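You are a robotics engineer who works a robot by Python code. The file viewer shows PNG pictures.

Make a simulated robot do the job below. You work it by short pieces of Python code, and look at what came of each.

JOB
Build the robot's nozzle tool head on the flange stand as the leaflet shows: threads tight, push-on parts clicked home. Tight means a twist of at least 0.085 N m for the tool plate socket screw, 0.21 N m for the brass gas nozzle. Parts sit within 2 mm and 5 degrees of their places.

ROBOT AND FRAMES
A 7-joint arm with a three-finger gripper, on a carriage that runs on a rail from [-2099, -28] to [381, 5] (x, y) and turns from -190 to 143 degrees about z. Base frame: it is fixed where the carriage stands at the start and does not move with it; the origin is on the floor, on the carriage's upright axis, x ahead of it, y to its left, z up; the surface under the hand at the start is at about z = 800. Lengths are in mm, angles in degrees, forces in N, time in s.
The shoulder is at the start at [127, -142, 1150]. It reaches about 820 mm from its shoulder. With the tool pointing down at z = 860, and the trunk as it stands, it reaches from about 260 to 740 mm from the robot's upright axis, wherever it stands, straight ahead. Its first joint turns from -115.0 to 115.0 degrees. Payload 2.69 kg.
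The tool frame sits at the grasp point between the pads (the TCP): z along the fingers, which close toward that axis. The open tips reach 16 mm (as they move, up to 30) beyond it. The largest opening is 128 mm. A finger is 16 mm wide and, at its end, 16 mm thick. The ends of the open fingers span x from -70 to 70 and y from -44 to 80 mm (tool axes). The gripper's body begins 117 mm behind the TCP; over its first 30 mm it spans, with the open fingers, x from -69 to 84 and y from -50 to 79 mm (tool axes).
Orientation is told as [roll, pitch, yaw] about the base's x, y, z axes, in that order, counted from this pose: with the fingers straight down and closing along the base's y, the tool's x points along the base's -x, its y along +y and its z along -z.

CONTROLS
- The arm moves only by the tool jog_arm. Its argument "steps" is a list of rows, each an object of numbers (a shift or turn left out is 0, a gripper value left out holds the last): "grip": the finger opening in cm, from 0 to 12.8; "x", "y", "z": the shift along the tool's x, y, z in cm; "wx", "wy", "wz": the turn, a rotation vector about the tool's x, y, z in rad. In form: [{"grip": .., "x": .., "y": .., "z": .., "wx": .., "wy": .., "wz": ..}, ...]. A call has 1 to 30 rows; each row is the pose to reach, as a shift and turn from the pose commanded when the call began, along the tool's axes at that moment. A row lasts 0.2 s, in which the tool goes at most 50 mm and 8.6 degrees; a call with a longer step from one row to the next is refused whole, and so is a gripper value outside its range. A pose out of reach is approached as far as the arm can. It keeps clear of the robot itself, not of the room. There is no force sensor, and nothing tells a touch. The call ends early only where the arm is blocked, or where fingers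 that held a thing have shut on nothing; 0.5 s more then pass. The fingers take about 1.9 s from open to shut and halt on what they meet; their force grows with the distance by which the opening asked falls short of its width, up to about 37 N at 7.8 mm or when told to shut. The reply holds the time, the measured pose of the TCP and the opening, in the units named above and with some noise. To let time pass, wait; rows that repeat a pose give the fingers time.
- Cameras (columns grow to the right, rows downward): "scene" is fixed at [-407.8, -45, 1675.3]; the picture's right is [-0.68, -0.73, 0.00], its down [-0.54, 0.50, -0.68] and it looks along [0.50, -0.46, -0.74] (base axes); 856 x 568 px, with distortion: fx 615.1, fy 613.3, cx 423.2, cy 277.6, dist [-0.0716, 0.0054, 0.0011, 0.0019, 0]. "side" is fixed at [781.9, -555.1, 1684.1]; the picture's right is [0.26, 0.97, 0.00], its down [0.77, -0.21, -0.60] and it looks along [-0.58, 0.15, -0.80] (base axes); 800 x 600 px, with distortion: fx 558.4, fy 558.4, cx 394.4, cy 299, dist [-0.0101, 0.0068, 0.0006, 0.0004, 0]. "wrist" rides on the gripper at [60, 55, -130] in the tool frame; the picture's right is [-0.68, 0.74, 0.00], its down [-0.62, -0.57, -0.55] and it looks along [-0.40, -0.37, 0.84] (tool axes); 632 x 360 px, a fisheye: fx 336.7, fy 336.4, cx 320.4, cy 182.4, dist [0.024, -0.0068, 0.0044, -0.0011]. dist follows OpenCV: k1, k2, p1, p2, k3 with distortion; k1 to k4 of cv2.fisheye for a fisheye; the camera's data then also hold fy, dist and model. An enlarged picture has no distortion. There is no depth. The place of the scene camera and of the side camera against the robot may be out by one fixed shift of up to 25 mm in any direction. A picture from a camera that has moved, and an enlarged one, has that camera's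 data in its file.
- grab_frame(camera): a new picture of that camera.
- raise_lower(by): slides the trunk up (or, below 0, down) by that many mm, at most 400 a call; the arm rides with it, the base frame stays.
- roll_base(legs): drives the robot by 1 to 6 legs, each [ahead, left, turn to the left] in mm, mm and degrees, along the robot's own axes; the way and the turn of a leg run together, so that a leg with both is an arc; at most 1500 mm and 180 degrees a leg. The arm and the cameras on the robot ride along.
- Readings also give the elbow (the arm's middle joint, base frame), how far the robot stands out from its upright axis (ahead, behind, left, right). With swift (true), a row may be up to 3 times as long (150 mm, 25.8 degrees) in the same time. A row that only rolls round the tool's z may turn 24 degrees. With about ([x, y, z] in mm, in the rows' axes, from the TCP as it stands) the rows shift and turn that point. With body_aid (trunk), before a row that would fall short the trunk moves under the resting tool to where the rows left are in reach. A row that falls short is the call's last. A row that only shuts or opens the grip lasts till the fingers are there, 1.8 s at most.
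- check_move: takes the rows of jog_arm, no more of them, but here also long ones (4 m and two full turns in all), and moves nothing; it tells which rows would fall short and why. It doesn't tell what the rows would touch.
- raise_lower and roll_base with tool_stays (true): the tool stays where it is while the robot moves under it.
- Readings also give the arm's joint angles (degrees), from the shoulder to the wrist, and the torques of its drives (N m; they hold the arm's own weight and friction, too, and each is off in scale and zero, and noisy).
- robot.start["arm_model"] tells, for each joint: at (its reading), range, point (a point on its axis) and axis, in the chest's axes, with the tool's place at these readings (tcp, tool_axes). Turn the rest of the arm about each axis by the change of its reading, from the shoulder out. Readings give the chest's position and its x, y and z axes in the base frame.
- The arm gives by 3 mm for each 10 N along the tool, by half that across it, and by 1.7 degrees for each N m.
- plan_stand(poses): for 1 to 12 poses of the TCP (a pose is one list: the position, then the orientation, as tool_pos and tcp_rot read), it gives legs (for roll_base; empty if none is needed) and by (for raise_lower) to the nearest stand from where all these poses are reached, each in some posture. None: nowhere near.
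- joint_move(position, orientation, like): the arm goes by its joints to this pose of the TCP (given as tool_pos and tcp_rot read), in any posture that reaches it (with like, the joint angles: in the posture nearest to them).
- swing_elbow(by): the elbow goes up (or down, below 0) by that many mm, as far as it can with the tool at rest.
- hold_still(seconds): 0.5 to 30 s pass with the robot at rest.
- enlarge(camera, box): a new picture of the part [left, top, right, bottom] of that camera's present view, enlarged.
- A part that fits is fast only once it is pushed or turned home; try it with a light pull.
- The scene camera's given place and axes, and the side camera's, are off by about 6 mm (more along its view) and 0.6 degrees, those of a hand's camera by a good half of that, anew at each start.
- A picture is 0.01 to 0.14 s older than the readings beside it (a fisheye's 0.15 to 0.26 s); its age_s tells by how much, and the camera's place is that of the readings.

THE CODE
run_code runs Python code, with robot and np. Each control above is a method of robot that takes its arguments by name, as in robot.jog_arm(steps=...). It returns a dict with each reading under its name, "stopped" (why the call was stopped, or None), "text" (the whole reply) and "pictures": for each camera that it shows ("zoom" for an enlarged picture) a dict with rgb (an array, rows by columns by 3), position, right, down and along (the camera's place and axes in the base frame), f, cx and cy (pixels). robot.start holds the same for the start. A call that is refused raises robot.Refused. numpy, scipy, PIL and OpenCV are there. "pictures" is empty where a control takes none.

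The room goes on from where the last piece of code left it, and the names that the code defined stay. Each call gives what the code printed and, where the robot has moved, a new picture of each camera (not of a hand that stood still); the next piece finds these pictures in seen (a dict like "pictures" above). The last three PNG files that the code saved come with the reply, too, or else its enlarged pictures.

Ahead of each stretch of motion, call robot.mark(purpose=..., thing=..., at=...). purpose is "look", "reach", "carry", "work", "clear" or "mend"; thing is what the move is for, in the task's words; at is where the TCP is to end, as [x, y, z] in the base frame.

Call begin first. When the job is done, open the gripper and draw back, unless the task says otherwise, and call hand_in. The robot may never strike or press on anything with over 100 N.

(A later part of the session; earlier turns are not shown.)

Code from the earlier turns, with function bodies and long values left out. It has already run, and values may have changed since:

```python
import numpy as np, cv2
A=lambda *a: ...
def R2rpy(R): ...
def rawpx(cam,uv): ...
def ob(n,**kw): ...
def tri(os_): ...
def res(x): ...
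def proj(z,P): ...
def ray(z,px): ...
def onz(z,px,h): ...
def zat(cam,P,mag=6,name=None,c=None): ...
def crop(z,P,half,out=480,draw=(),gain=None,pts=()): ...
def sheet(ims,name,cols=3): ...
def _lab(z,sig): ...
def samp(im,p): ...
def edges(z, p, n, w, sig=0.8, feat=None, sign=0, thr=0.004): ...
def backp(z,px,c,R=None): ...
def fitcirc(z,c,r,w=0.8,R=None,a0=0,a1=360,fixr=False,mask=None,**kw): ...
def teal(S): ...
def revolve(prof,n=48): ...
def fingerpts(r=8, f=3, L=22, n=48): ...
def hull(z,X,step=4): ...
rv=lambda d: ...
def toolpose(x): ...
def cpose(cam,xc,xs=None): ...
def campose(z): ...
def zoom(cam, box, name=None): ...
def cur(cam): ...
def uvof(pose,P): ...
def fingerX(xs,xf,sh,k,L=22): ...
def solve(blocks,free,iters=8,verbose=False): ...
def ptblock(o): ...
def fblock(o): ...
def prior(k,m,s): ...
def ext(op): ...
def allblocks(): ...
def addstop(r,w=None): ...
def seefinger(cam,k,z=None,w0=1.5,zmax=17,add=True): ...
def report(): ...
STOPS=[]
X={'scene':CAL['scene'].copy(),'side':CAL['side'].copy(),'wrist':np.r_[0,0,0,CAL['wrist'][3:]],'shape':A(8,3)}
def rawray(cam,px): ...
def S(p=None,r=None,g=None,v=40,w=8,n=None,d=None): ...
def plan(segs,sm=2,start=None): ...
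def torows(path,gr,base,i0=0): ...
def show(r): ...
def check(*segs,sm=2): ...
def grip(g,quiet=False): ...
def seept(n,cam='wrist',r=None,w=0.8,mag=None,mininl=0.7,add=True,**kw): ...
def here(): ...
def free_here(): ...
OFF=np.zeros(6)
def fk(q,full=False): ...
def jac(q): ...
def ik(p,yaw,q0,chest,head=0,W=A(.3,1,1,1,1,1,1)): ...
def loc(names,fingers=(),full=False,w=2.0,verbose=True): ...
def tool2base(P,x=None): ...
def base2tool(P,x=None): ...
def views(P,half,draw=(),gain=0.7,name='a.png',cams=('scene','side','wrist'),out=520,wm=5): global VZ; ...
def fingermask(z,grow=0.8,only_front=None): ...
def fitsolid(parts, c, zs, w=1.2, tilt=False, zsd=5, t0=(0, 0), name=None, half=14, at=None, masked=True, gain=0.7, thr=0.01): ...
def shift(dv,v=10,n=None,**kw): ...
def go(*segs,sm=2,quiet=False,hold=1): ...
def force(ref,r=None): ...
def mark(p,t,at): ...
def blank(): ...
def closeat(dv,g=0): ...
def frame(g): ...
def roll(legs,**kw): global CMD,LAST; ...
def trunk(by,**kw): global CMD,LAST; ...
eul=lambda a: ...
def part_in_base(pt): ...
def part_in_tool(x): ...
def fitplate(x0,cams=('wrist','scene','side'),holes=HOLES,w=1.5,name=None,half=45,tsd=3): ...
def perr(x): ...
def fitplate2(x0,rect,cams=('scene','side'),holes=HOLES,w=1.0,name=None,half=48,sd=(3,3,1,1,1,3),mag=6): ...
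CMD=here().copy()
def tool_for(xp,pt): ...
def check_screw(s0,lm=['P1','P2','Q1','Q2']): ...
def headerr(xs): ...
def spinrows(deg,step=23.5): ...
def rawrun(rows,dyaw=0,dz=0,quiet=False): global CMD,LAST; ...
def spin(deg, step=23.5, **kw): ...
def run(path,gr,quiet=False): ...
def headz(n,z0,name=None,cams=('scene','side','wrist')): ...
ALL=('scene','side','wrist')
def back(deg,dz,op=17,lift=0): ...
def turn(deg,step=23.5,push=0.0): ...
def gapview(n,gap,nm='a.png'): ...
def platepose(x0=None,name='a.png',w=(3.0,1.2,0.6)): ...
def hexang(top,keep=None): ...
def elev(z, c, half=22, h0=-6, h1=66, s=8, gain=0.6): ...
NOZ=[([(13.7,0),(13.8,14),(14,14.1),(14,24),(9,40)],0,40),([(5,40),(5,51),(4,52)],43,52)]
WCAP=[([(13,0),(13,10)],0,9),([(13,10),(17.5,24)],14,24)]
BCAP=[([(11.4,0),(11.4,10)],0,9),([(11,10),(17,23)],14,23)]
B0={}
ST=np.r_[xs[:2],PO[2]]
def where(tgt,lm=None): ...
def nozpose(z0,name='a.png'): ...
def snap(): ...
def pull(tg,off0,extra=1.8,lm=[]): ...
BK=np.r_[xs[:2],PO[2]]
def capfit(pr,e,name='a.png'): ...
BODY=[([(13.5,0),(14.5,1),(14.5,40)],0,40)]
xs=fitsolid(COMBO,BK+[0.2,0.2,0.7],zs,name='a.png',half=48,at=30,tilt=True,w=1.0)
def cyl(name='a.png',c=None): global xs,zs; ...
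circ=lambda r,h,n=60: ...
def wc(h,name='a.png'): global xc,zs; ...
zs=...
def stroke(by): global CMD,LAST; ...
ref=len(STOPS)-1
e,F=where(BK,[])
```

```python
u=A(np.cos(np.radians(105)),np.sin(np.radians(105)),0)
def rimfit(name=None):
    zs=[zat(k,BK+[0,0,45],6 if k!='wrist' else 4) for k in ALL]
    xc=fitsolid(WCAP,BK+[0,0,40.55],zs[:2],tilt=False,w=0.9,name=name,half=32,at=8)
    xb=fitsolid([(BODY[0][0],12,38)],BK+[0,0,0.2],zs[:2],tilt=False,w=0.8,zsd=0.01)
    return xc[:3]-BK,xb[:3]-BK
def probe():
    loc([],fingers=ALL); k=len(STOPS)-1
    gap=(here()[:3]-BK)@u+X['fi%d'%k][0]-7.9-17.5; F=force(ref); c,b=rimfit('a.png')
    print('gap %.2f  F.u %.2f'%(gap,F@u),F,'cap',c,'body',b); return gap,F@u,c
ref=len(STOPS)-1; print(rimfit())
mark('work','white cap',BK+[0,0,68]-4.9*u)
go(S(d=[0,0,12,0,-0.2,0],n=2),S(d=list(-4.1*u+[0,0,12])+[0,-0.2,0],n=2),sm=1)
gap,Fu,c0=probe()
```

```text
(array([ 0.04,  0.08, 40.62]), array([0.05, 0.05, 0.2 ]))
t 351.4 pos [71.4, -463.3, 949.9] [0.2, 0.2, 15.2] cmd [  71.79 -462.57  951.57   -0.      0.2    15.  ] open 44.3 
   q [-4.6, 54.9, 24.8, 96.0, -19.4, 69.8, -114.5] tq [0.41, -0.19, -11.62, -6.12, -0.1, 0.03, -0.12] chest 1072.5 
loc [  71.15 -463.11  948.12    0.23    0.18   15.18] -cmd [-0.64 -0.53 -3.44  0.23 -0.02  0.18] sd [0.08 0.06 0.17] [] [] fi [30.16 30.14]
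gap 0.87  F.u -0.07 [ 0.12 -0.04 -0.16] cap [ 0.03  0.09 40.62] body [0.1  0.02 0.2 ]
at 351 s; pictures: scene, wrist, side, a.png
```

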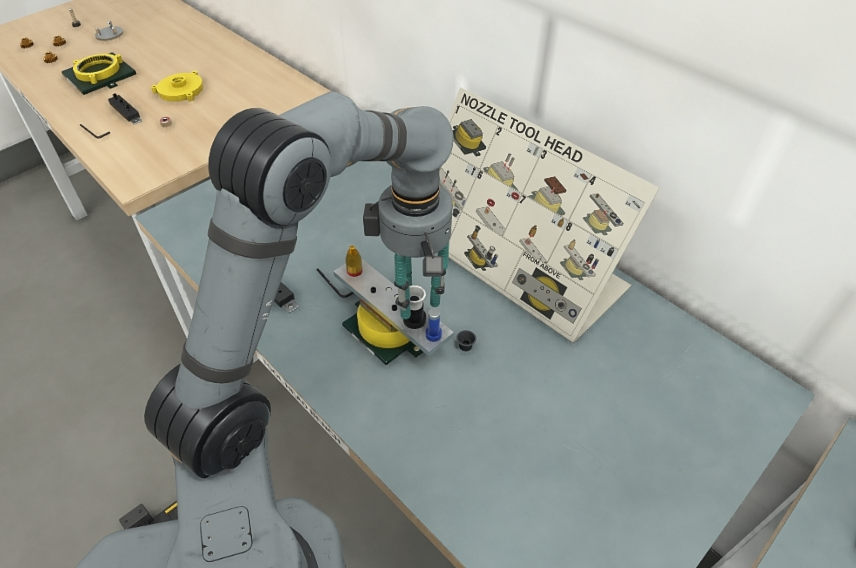

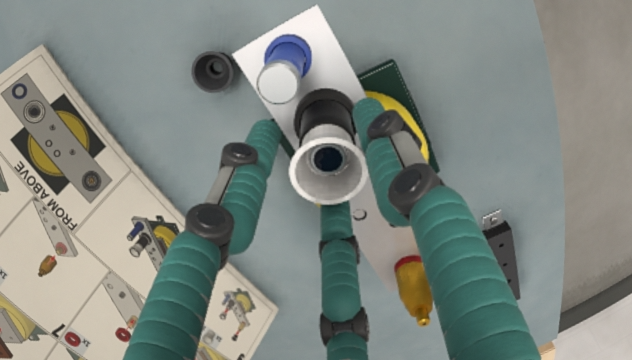

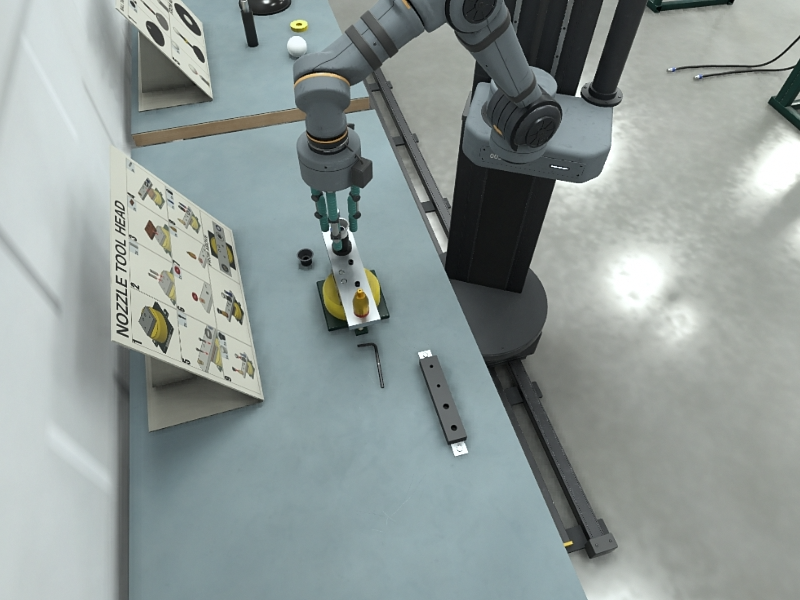

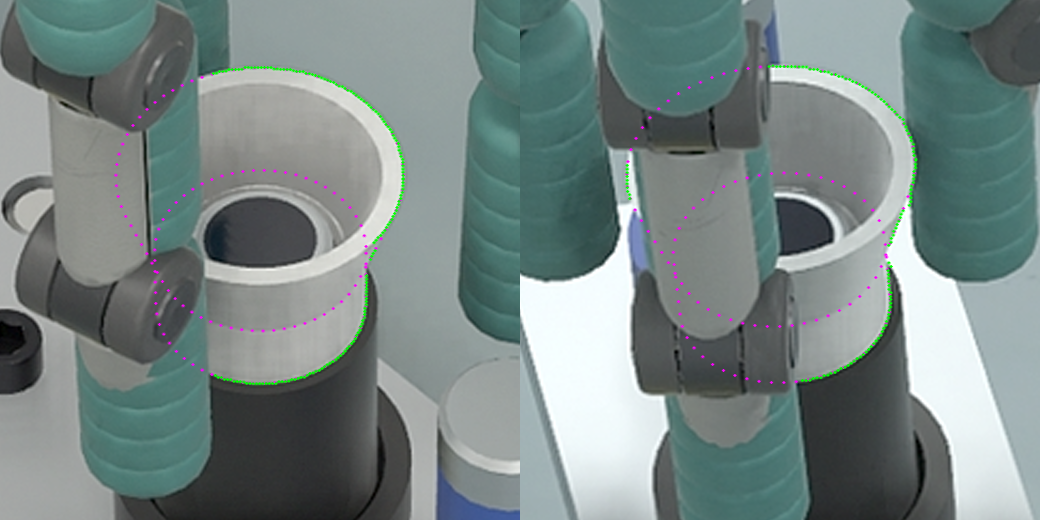

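```python
ref=len(STOPS)-1
go(S(d=list(-1.2*u),n=1),sm=1)
gap,Fu,c1=probe(); print('moved',(c1-c0)@u)
```

```text
t 352.3 pos [71.2, -465.3, 949.5] [0.3, 0.2, 15.1] cmd [  72.1  -463.73  951.57   -0.      0.2    15.  ] open 44.3 
   q [-4.4, 54.7, 25.0, 95.7, -19.4, 70.0, -114.5] tq [0.37, -0.22, -11.73, -6.14, -0.01, 0.07, -0.13] chest 1072.4 
loc [  71.53 -464.67  948.6     0.32    0.18   15.06] -cmd [-0.57 -0.94 -2.97  0.32 -0.02  0.06] sd [0.08 0.06 0.17] [] [] fi [30.19 30.04]
gap -0.70  F.u -0.03 [-0.29 -0.11 -0.28] cap [ 0.03  0.08 40.62] body [0.09 0.02 0.2 ]
moved -0.004858338259722462
at 352 s; pictures: scene, wrist, side, a.png
```

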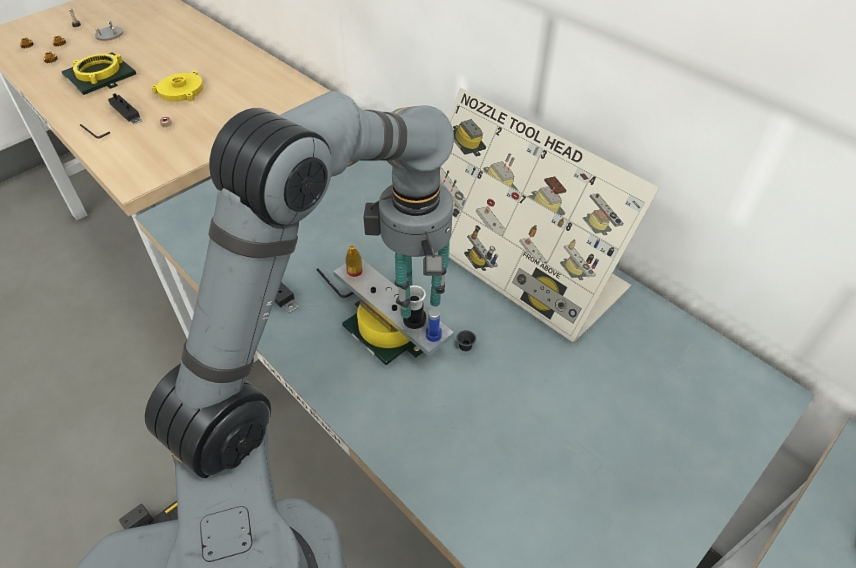

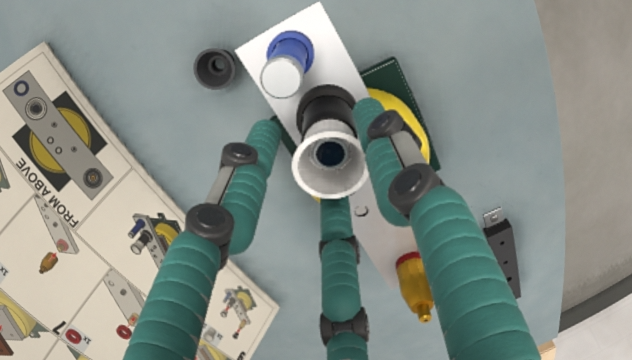

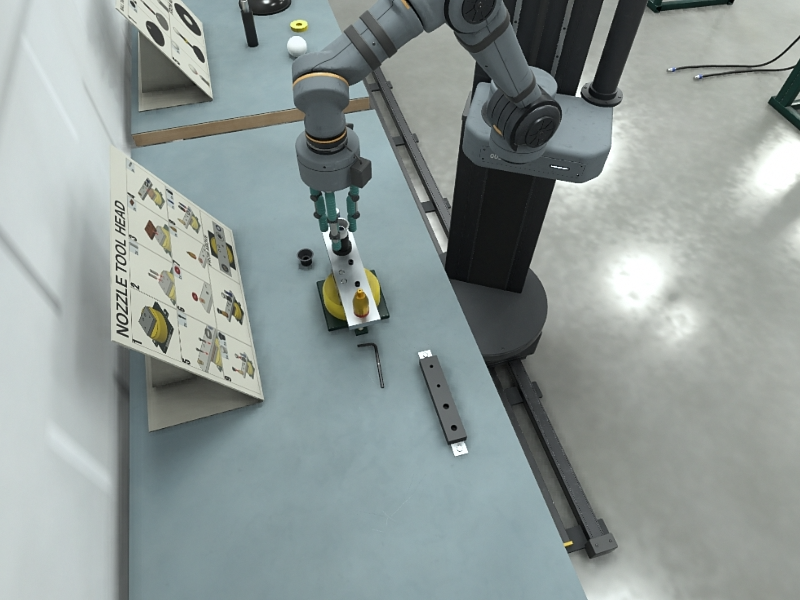

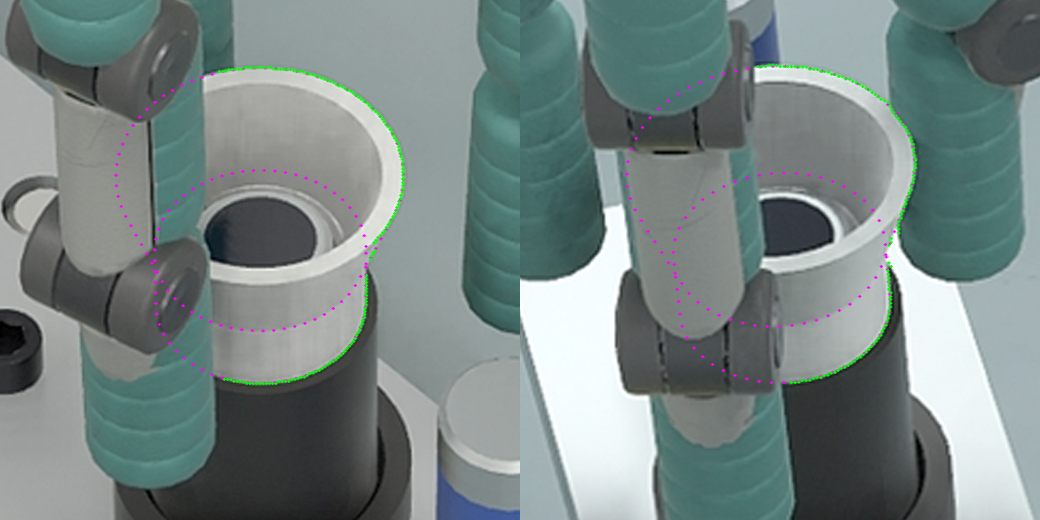

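```python
go(S(d=list(-0.6*u),n=1),sm=1)
gap,Fu,c1=probe(); print('moved',(c1-c0)@u)
```

```text
t 353.0 pos [70.9, -463.7, 950.1] [0.3, 0.2, 15.1] cmd [  72.26 -464.31  951.57   -0.      0.2    15.  ] open 44.3 
   q [-4.3, 54.6, 24.9, 95.6, -19.5, 70.3, -114.6] tq [0.21, 0.02, -11.89, -6.06, -0.05, -0.03, -0.08] chest 1072.4 
loc [  71.2  -464.93  949.63    0.27    0.17   15.09] -cmd [-1.05 -0.62 -1.94  0.27 -0.03  0.09] sd [0.07 0.06 0.16] [] [] fi [30.19 30.08]
gap -0.87  F.u 0.22 [-0.18  0.18 -0.23] cap [ 0.03  0.08 40.61] body [0.09 0.02 0.2 ]
moved -0.007430715115831135
at 353 s; pictures: scene, wrist, side, a.png
```

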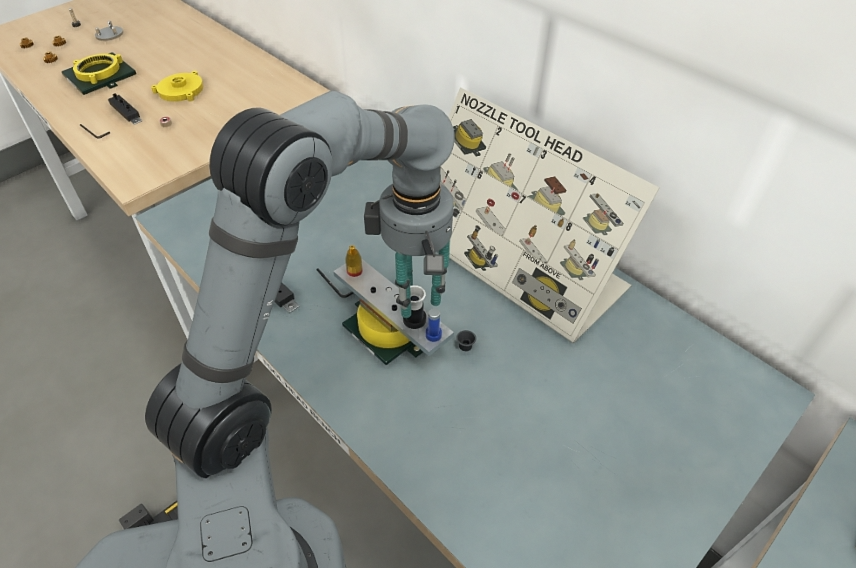

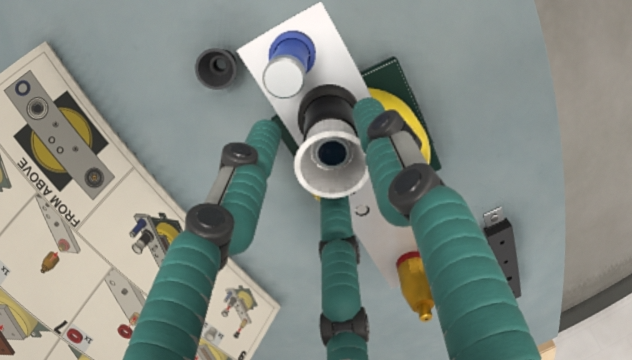

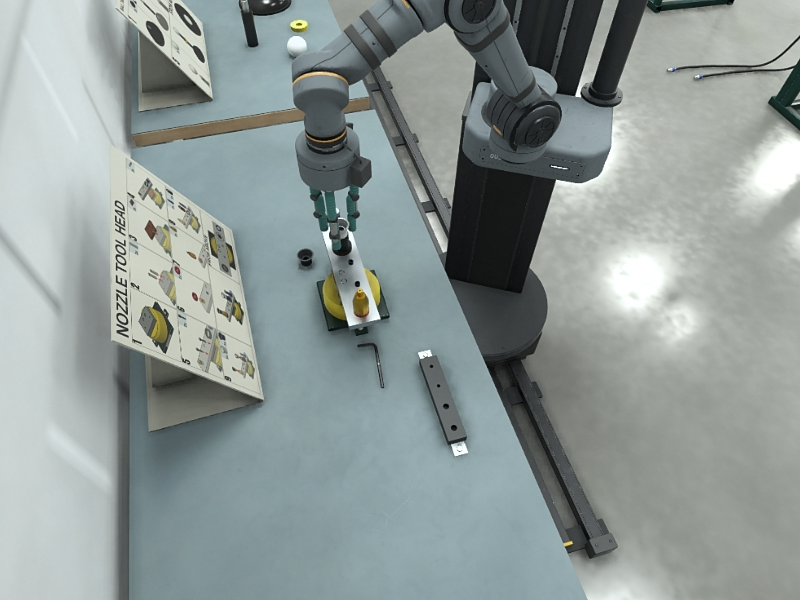

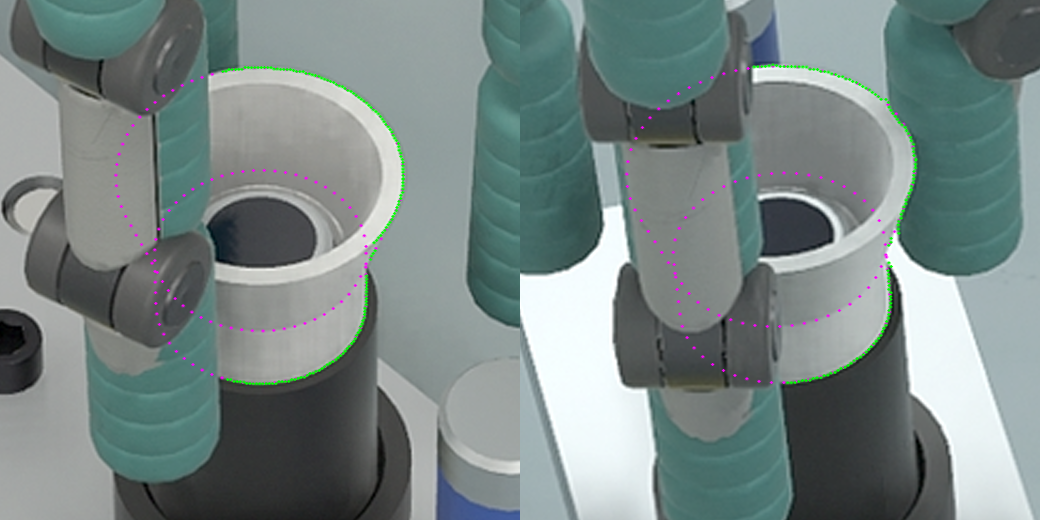

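```python
go(S(d=list(-0.5*u),n=1),sm=1)
gap,Fu,c1=probe(); print('moved',(c1-c0)@u)
```

```text
t 353.7 pos [71.2, -463.9, 950.0] [0.3, 0.2, 15.1] cmd [  72.39 -464.8   951.57   -0.      0.2    15.  ] open 44.3 
   q [-4.2, 54.4, 25.0, 95.4, -19.5, 70.4, -114.6] tq [0.18, -0.38, -12.06, -6.53, 0.16, -0.26, -0.03] chest 1072.4 
loc [  71.51 -465.17  949.49    0.3     0.18   15.08] -cmd [-0.88 -0.37 -2.08  0.3  -0.02  0.08] sd [0.07 0.06 0.16] [] [] fi [30.22 30.08]
gap -1.15  F.u 1.61 [-1.22  1.34 -0.22] cap [ 0.07  0.04 40.6 ] body [0.1  0.02 0.2 ]
moved -0.062205997521982886
at 354 s; pictures: scene, wrist, side, a.png
```

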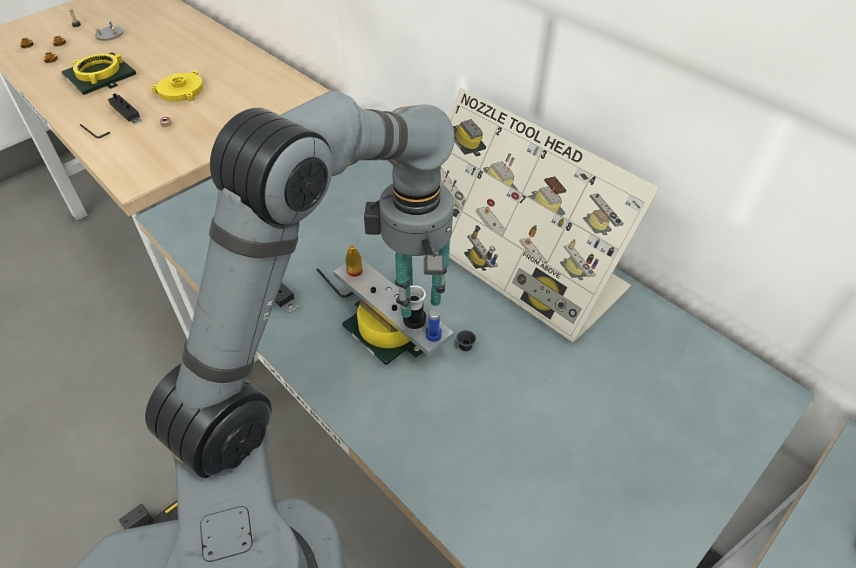

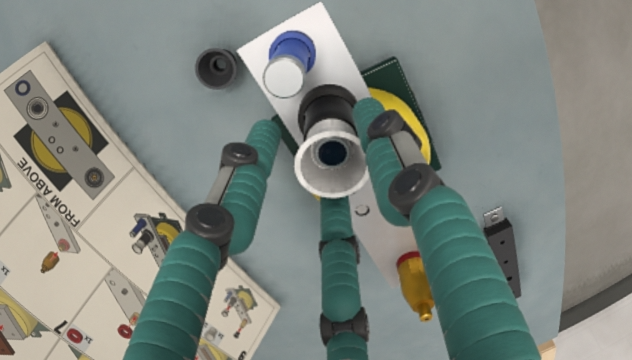

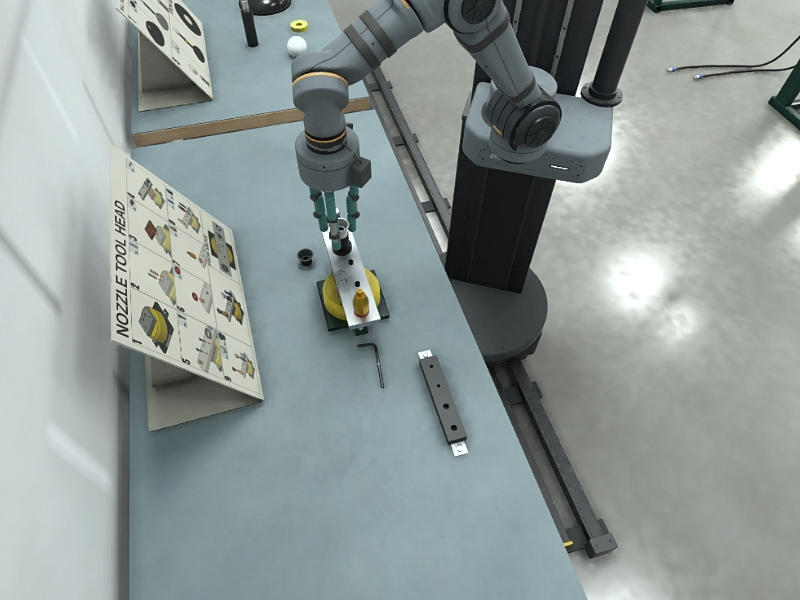

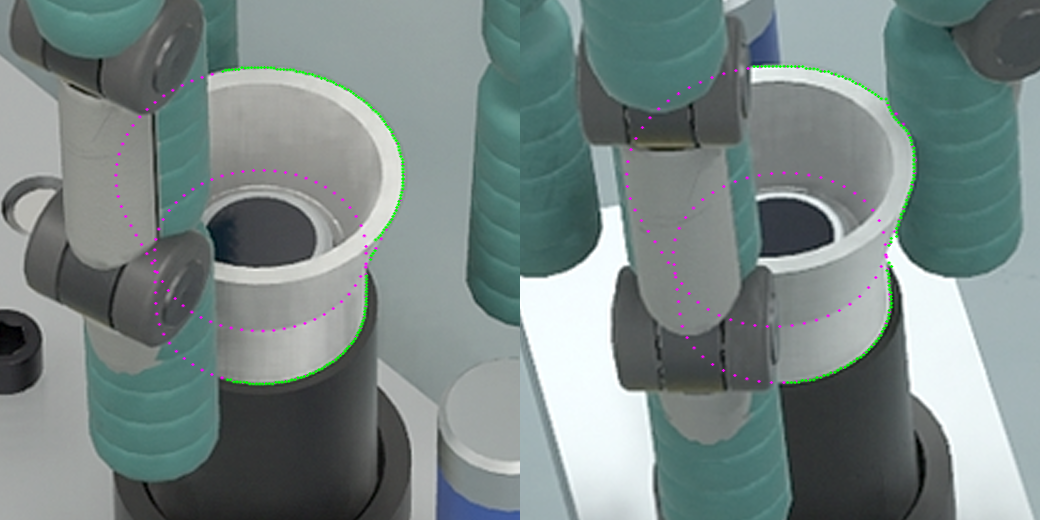

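```python
OFF[:]=[-0.6,-0.5,-3.4,0,0,0]
bc=np.array(B0['bcap'][:3],float); print(bc)
segs=[S(d=list(5.5*u),n=2),S(d=[0,0,38],v=20),S(p=[bc[0],bc[1],984],r=40,v=30,g=46),S(p=bc+[0,0,62],v=32),S(p=bc+[0,0,40.5],v=12)]
print(check(*segs))
path,gr=plan(segs,2); print(np.round(path[:9],1))
mark('reach','black cap',bc+[0,0,40.5])
go(*segs)
loc([],fingers=ALL)
zs=[zat(k,bc+[0,0,10],6 if k!='wrist' else 4.5) for k in ALL]
x=fitsolid(BCAP,bc,zs,tilt=False,w=1.5,zsd=0.3,name='a.png',half=40,at=10); print(x,here()[:3]-x[:3])
```

```text
[  15.2  -528.51  799.69]
15 rows: every row is in reach
every row is in reach
[[  72.2 -464.1  951.6   -0.     0.2   15. ]
 [  71.7 -462.2  951.6   -0.     0.2   15. ]
 [  71.2 -460.2  956.    -0.     0.2   15. ]
 [  71.  -459.5  969.9   -0.     0.2   15. ]
 [  66.7 -464.8  984.3   -0.     0.2   16.9]
 [  54.  -480.6  988.9   -0.     0.1   22.7]
 [  36.8 -501.9  988.2   -0.     0.1   30.5]
 [  22.3 -519.9  982.8   -0.     0.    37. ]
 [  16.1 -527.7  962.8   -0.     0.    39.9]]
t 357.3 pos [15.7, -527.3, 841.7] [-0.3, -0.2, 39.9] cmd [  15.8  -528.01  843.59    0.      0.     40.  ] open 44.3 
   q [3.4, 54.4, 42.5, 92.4, -13.4, 52.5, -141.7] tq [0.51, -0.31, -13.98, -5.63, -0.16, 0.08, -0.04] chest 1072.9 
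loc [  15.9  -528.16  840.86   -0.25   -0.17   39.89] -cmd [ 0.1  -0.15 -2.73 -0.25 -0.17 -0.11] sd [0.07 0.07 0.15] [] [] fi [30.18 30.13]
[  15.37 -528.71  799.77    0.      0.  ] [ 0.52  0.55 41.09]
at 357 s; pictures: scene, wrist, side, a.png
```

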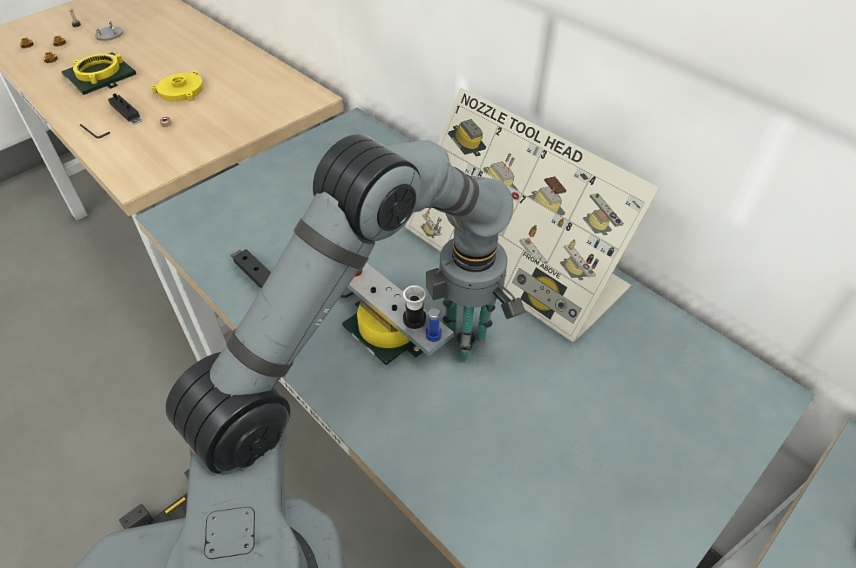

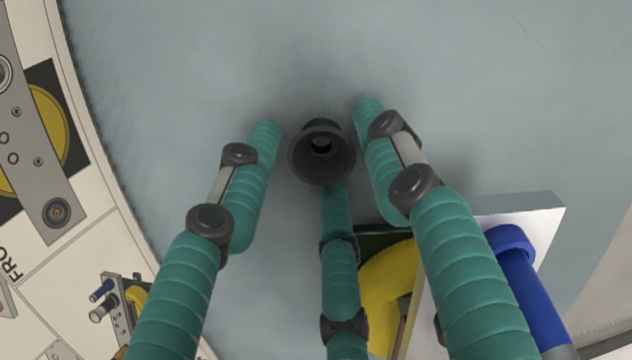

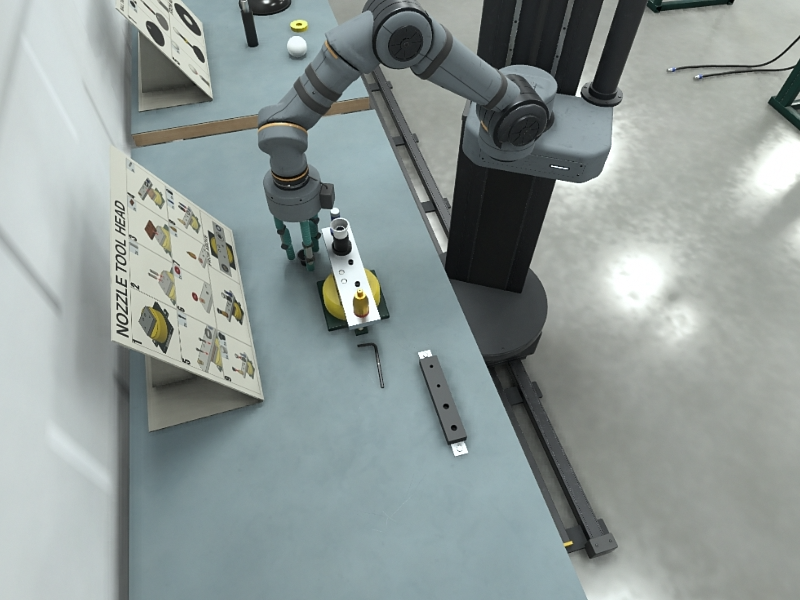

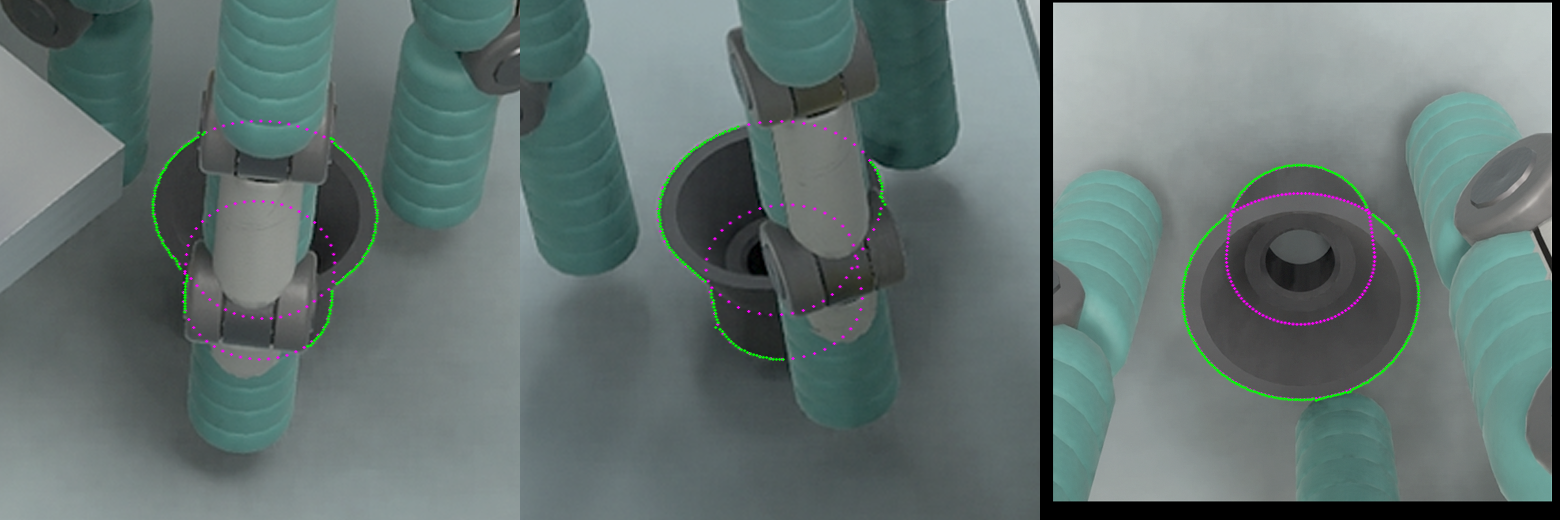

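```python
print(rimfit())
closeat([-0.3,-0.35,-2.0],26)
loc([],fingers=ALL)
zs=[zat(k,bc+[0,0,10],6 if k!='wrist' else 4.5) for k in ALL]
x=fitsolid(BCAP,x[:3],zs,tilt=True,w=1.2,name='a.png',half=40,at=10); tp=base2tool(x[:3]); print(x,tp)
```

```text
(array([ 0.05,  0.08, 40.63]), array([0.1 , 0.02, 0.2 ]))
t 358.5 pos [14.4, -527.9, 840.3] [-0.3, -0.2, 39.9] cmd [  15.5  -528.36  841.59    0.      0.     40.  ] open 31.7 
   q [3.4, 54.5, 42.7, 92.4, -13.4, 52.2, -141.7] tq [0.08, 0.05, -14.27, -5.24, -0.05, 0.0, -0.08] chest 1072.9 
loc [  15.47 -528.66  839.57   -0.25   -0.2    39.87] -cmd [-0.03 -0.3  -2.02 -0.25 -0.2  -0.13] sd [0.07 0.07 0.16] [] [] fi [23.53 29.92]
[  15.54 -528.5   799.86    0.87    0.5 ] [-0.03  0.25 39.71]
at 359 s; pictures: scene, wrist, side, a.png
```

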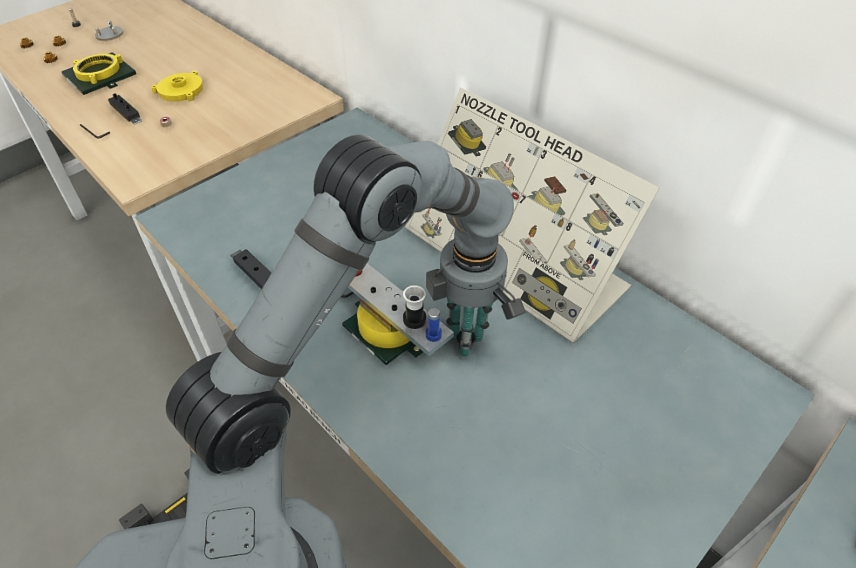

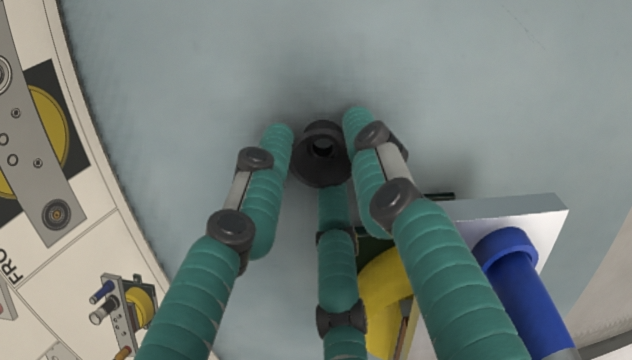

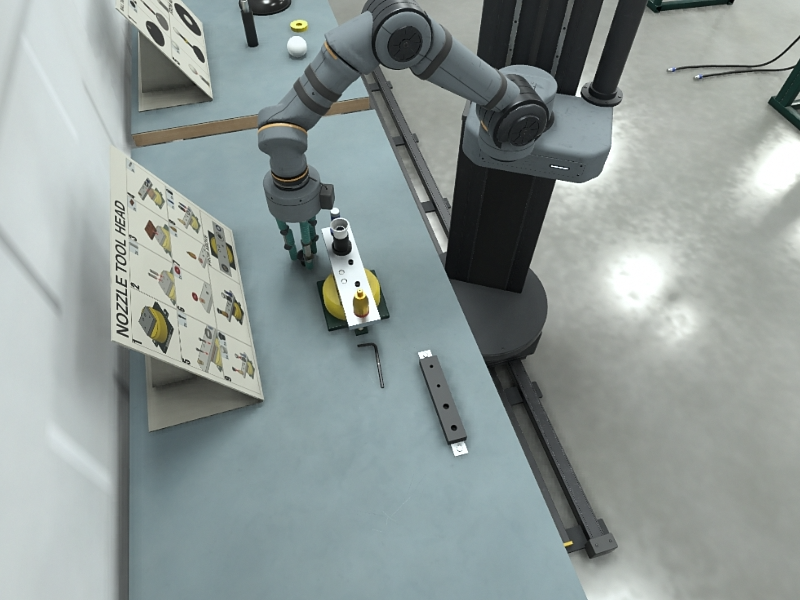

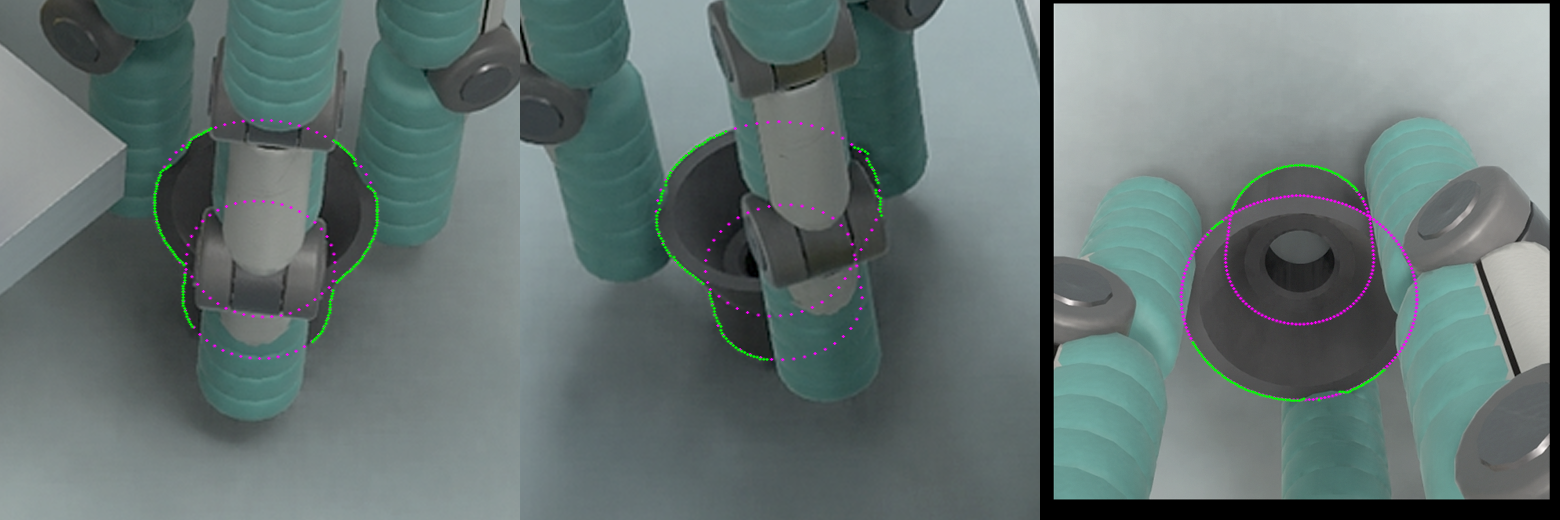

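```python
OFF[:]=[-0.5,-0.5,-2.5,0,0,0]
tg=ST+[0,0,47]; hv=tg+[0,0,15.5+tp[2]]
segs=[S(d=[0,0,20],v=15),S(p=[15,-528,965],v=38),S(p=[50,-522,1004],r=30,v=38),S(p=[hv[0]-12,hv[1]-4,1004],r=-25,v=36),S(p=hv+[0,0,10],v=15),S(p=hv,v=8)]
print(check(*segs))
mark('carry','black cap',tg+[0,0,tp[2]])
go(*segs)
ref=len(STOPS)-1
e,F=where(tg); off0=(here()-CMD)[2]
ec=capfit(BCAP,e); print(tp,base2tool(tg+ec))
```

```text
17 rows: every row is in reach
every row is in reach
t 362.2 pos [224.5, -456.0, 983.1] [0.1, -0.3, -25.0] cmd [ 223.34 -455.87  985.28    0.      0.    -25.  ] open 31.7 
   q [-12.9, 44.6, 35.4, 69.0, -26.1, 89.7, -63.3] tq [0.59, 0.04, -13.82, -6.63, -0.13, -0.09, -0.11] chest 1074.8 
loc [ 222.91 -456.78  983.31    0.1    -0.41  -24.93] -cmd [-0.43 -0.9  -1.97  0.1  -0.41  0.07] sd [0.08 0.06 0.16] ['rack3', 'rack2', 'rack1'] [0.3 0.  0.3] fi [23.53 29.79]
part - place [ 0.49 -0.24 16.04] F [0. 0. 0.]
cap [ 0.64 -0.11 16.16] [ 1.45 -1.16]
[-0.03  0.25 39.71] [-0.11  0.44 39.59]
at 362 s; pictures: scene, wrist, side, a.png
```

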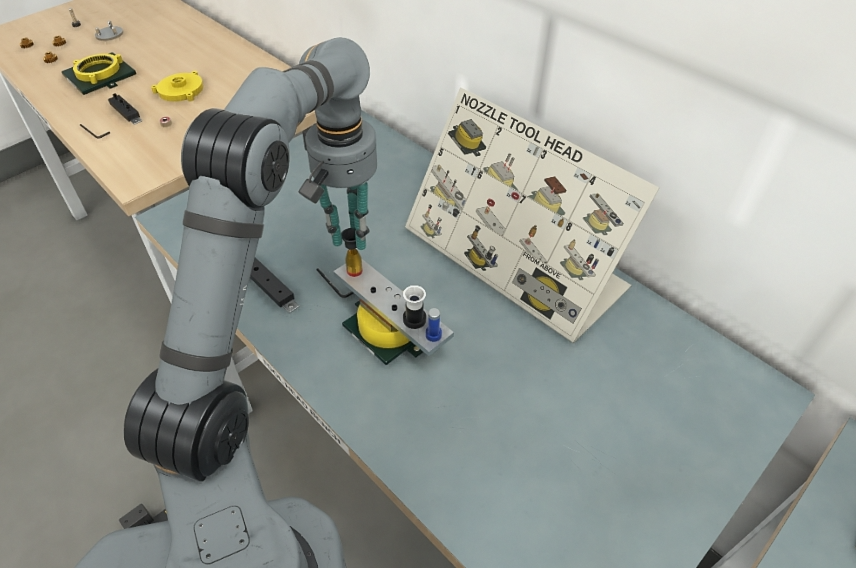

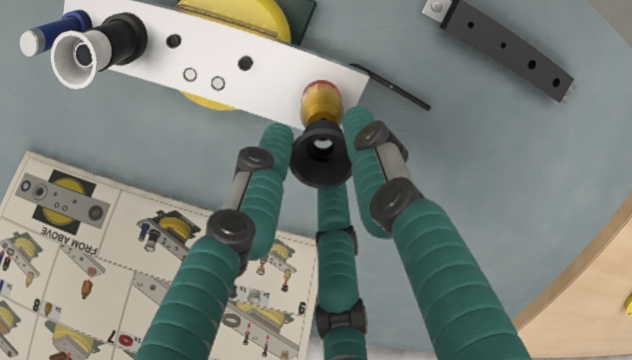

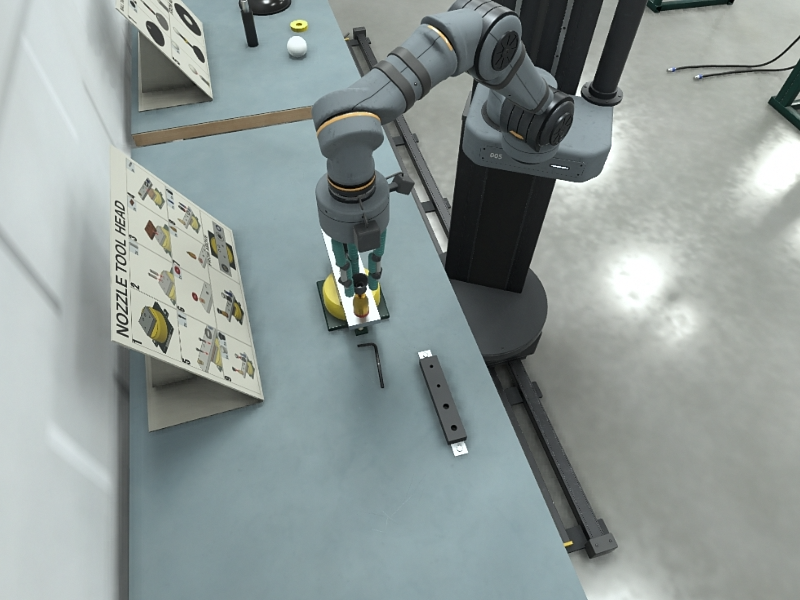

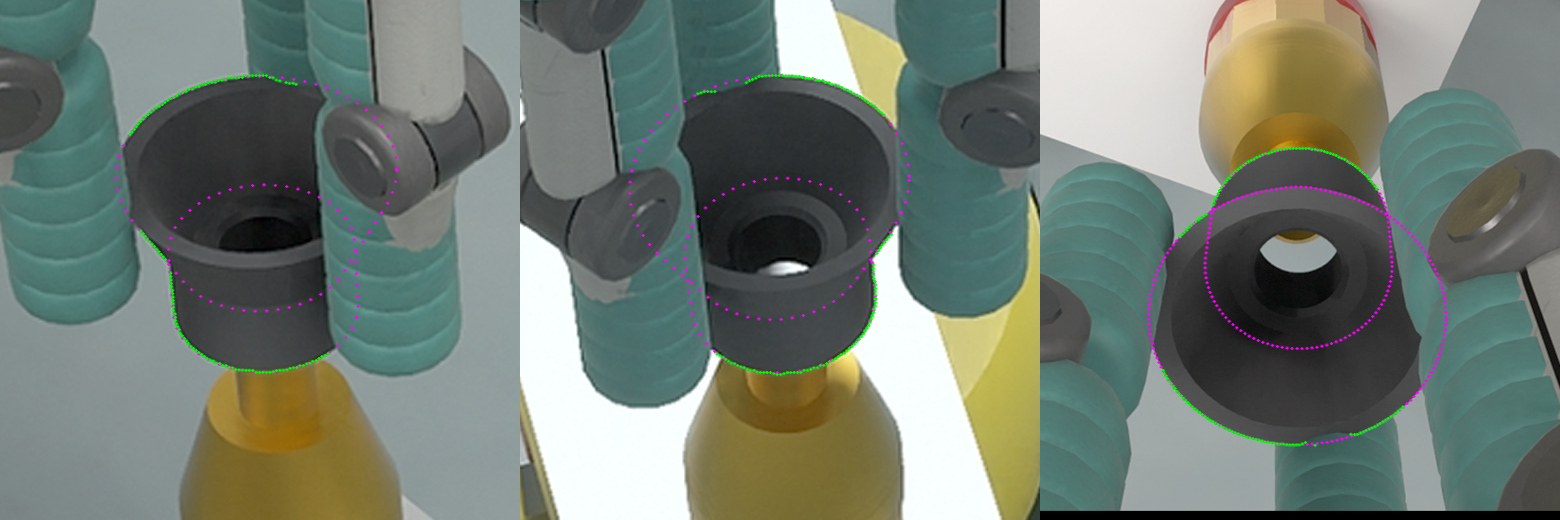

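```python
zs=[zat(k,tg+[0,0,15],6 if k!='wrist' else 4.5) for k in ALL]
for sub in ([0,1],[0,2],[1,2],[0,1,2]):
    x=fitsolid(BCAP,tg+ec,[zs[j] for j in sub],tilt=True,t0=(1.2,-1),w=0.6); print(sub,x[:3]-tg,x[3:])
nozpose(7,None)
NZ0=[zat(k,ST+[0,0,20],6) for k in ('scene','side')]
xn=fitsolid([(NOZ[0][0],8,40)],ST+[0,0,7],NZ0,tilt=False,w=0.8); print(xn[:3]-ST)
sheet([crop(z,ST+[0,0,15],22,out=700,gain=0.8) for z in NZ0],'a.png',2)
```

```text
[0, 1] [ 0.79 -0.07 16.19] [ 1.38 -1.91]
[0, 2] [ 0.5  -0.11 16.29] [ 1.27 -0.89]
[1, 2] [ 0.66 -0.01 16.2 ] [ 1.72 -1.25]
[0, 1, 2] [ 0.61 -0.08 16.19] [ 1.48 -1.08]
nozzle [ 0.86 -0.49  6.66] [-0.88 -1.58]
[ 0.02 -0.12  6.73]
at 362 s; pictures: a.png
```

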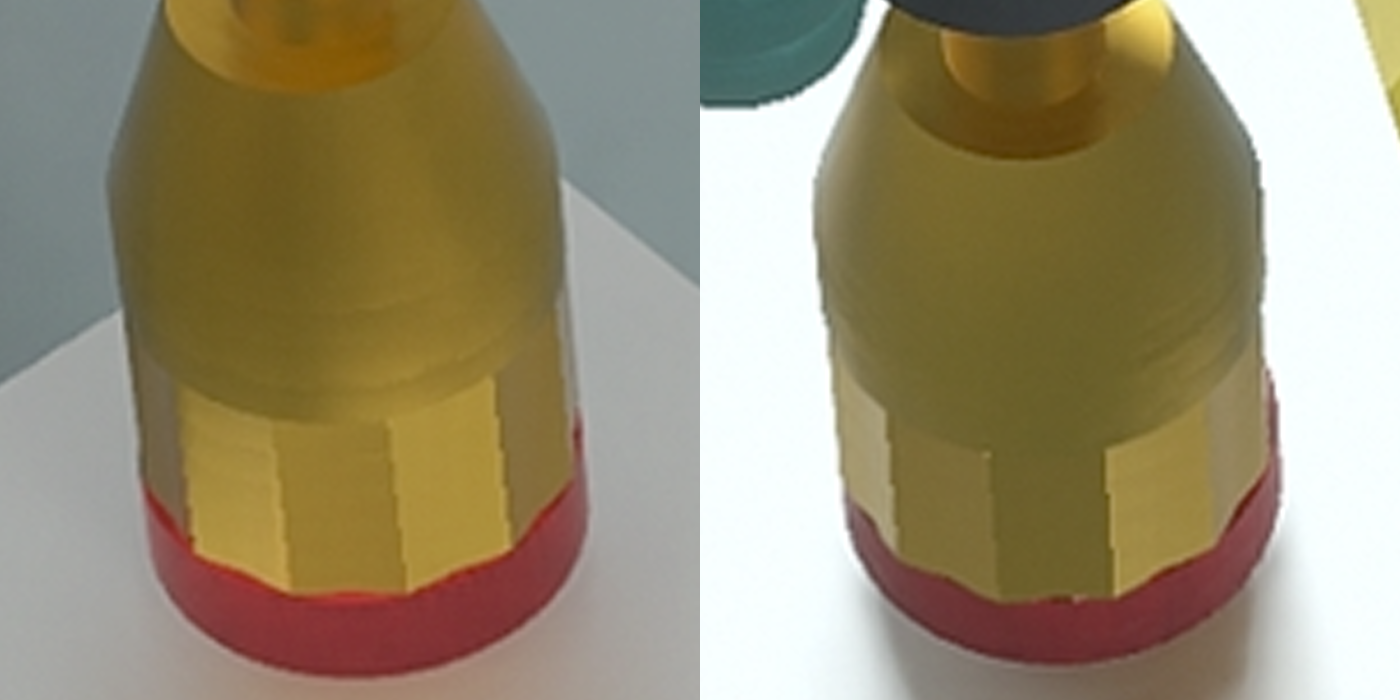

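```python
tp=base2tool(x[:3]); tg=ST+[0,-0.1,46.8]
p0,R0_=toolpose(here()); Rn=rv([-1.35,1.05,0])@R0_; dr=R2rpy(Rn)-here()[3:]; dr[2]=0
pn=tg+[0,0,6]-Rn@tp; dv=pn-p0; dv[:2]+=0.6*((here()-CMD)[:2]-[-0.55,-0.6]); print(dv,dr)
go(S(d=[dv[0],dv[1],-2.0]+list(dr),n=2),S(d=[0,0,dv[2]+2.0],n=4),sm=1)
e,F=where(tg); off0=(here()-CMD)[2]
ec=capfit(BCAP,e)
```

```text
[  0.19   0.73 -10.4 ] [-1.67  0.38  0.  ]
t 363.9 pos [222.5, -454.6, 974.2] [-1.6, -0.1, -25.0] cmd [ 223.52 -455.14  974.88   -1.67    0.38  -25.  ] open 31.7 
   q [-15.0, 46.3, 35.6, 71.1, -26.3, 85.9, -60.9] tq [0.34, 0.45, -13.39, -5.46, -0.44, 0.61, -0.09] chest 1074.8 
loc [ 222.62 -455.65  973.36   -1.54    0.01  -24.84] -cmd [-0.91 -0.51 -1.52  0.12 -0.38  0.16] sd [0.08 0.06 0.16] ['rack3', 'rack2', 'rack1'] [0.3 0.1 0.1] fi [23.52 29.8 ]
part - place [-0.42  0.24  6.44] F [ 2.66 -2.74  0.1 ]
cap [-0.44  0.21  6.45] [-0.1   0.06]
at 364 s; pictures: scene, wrist, side, a.png
```

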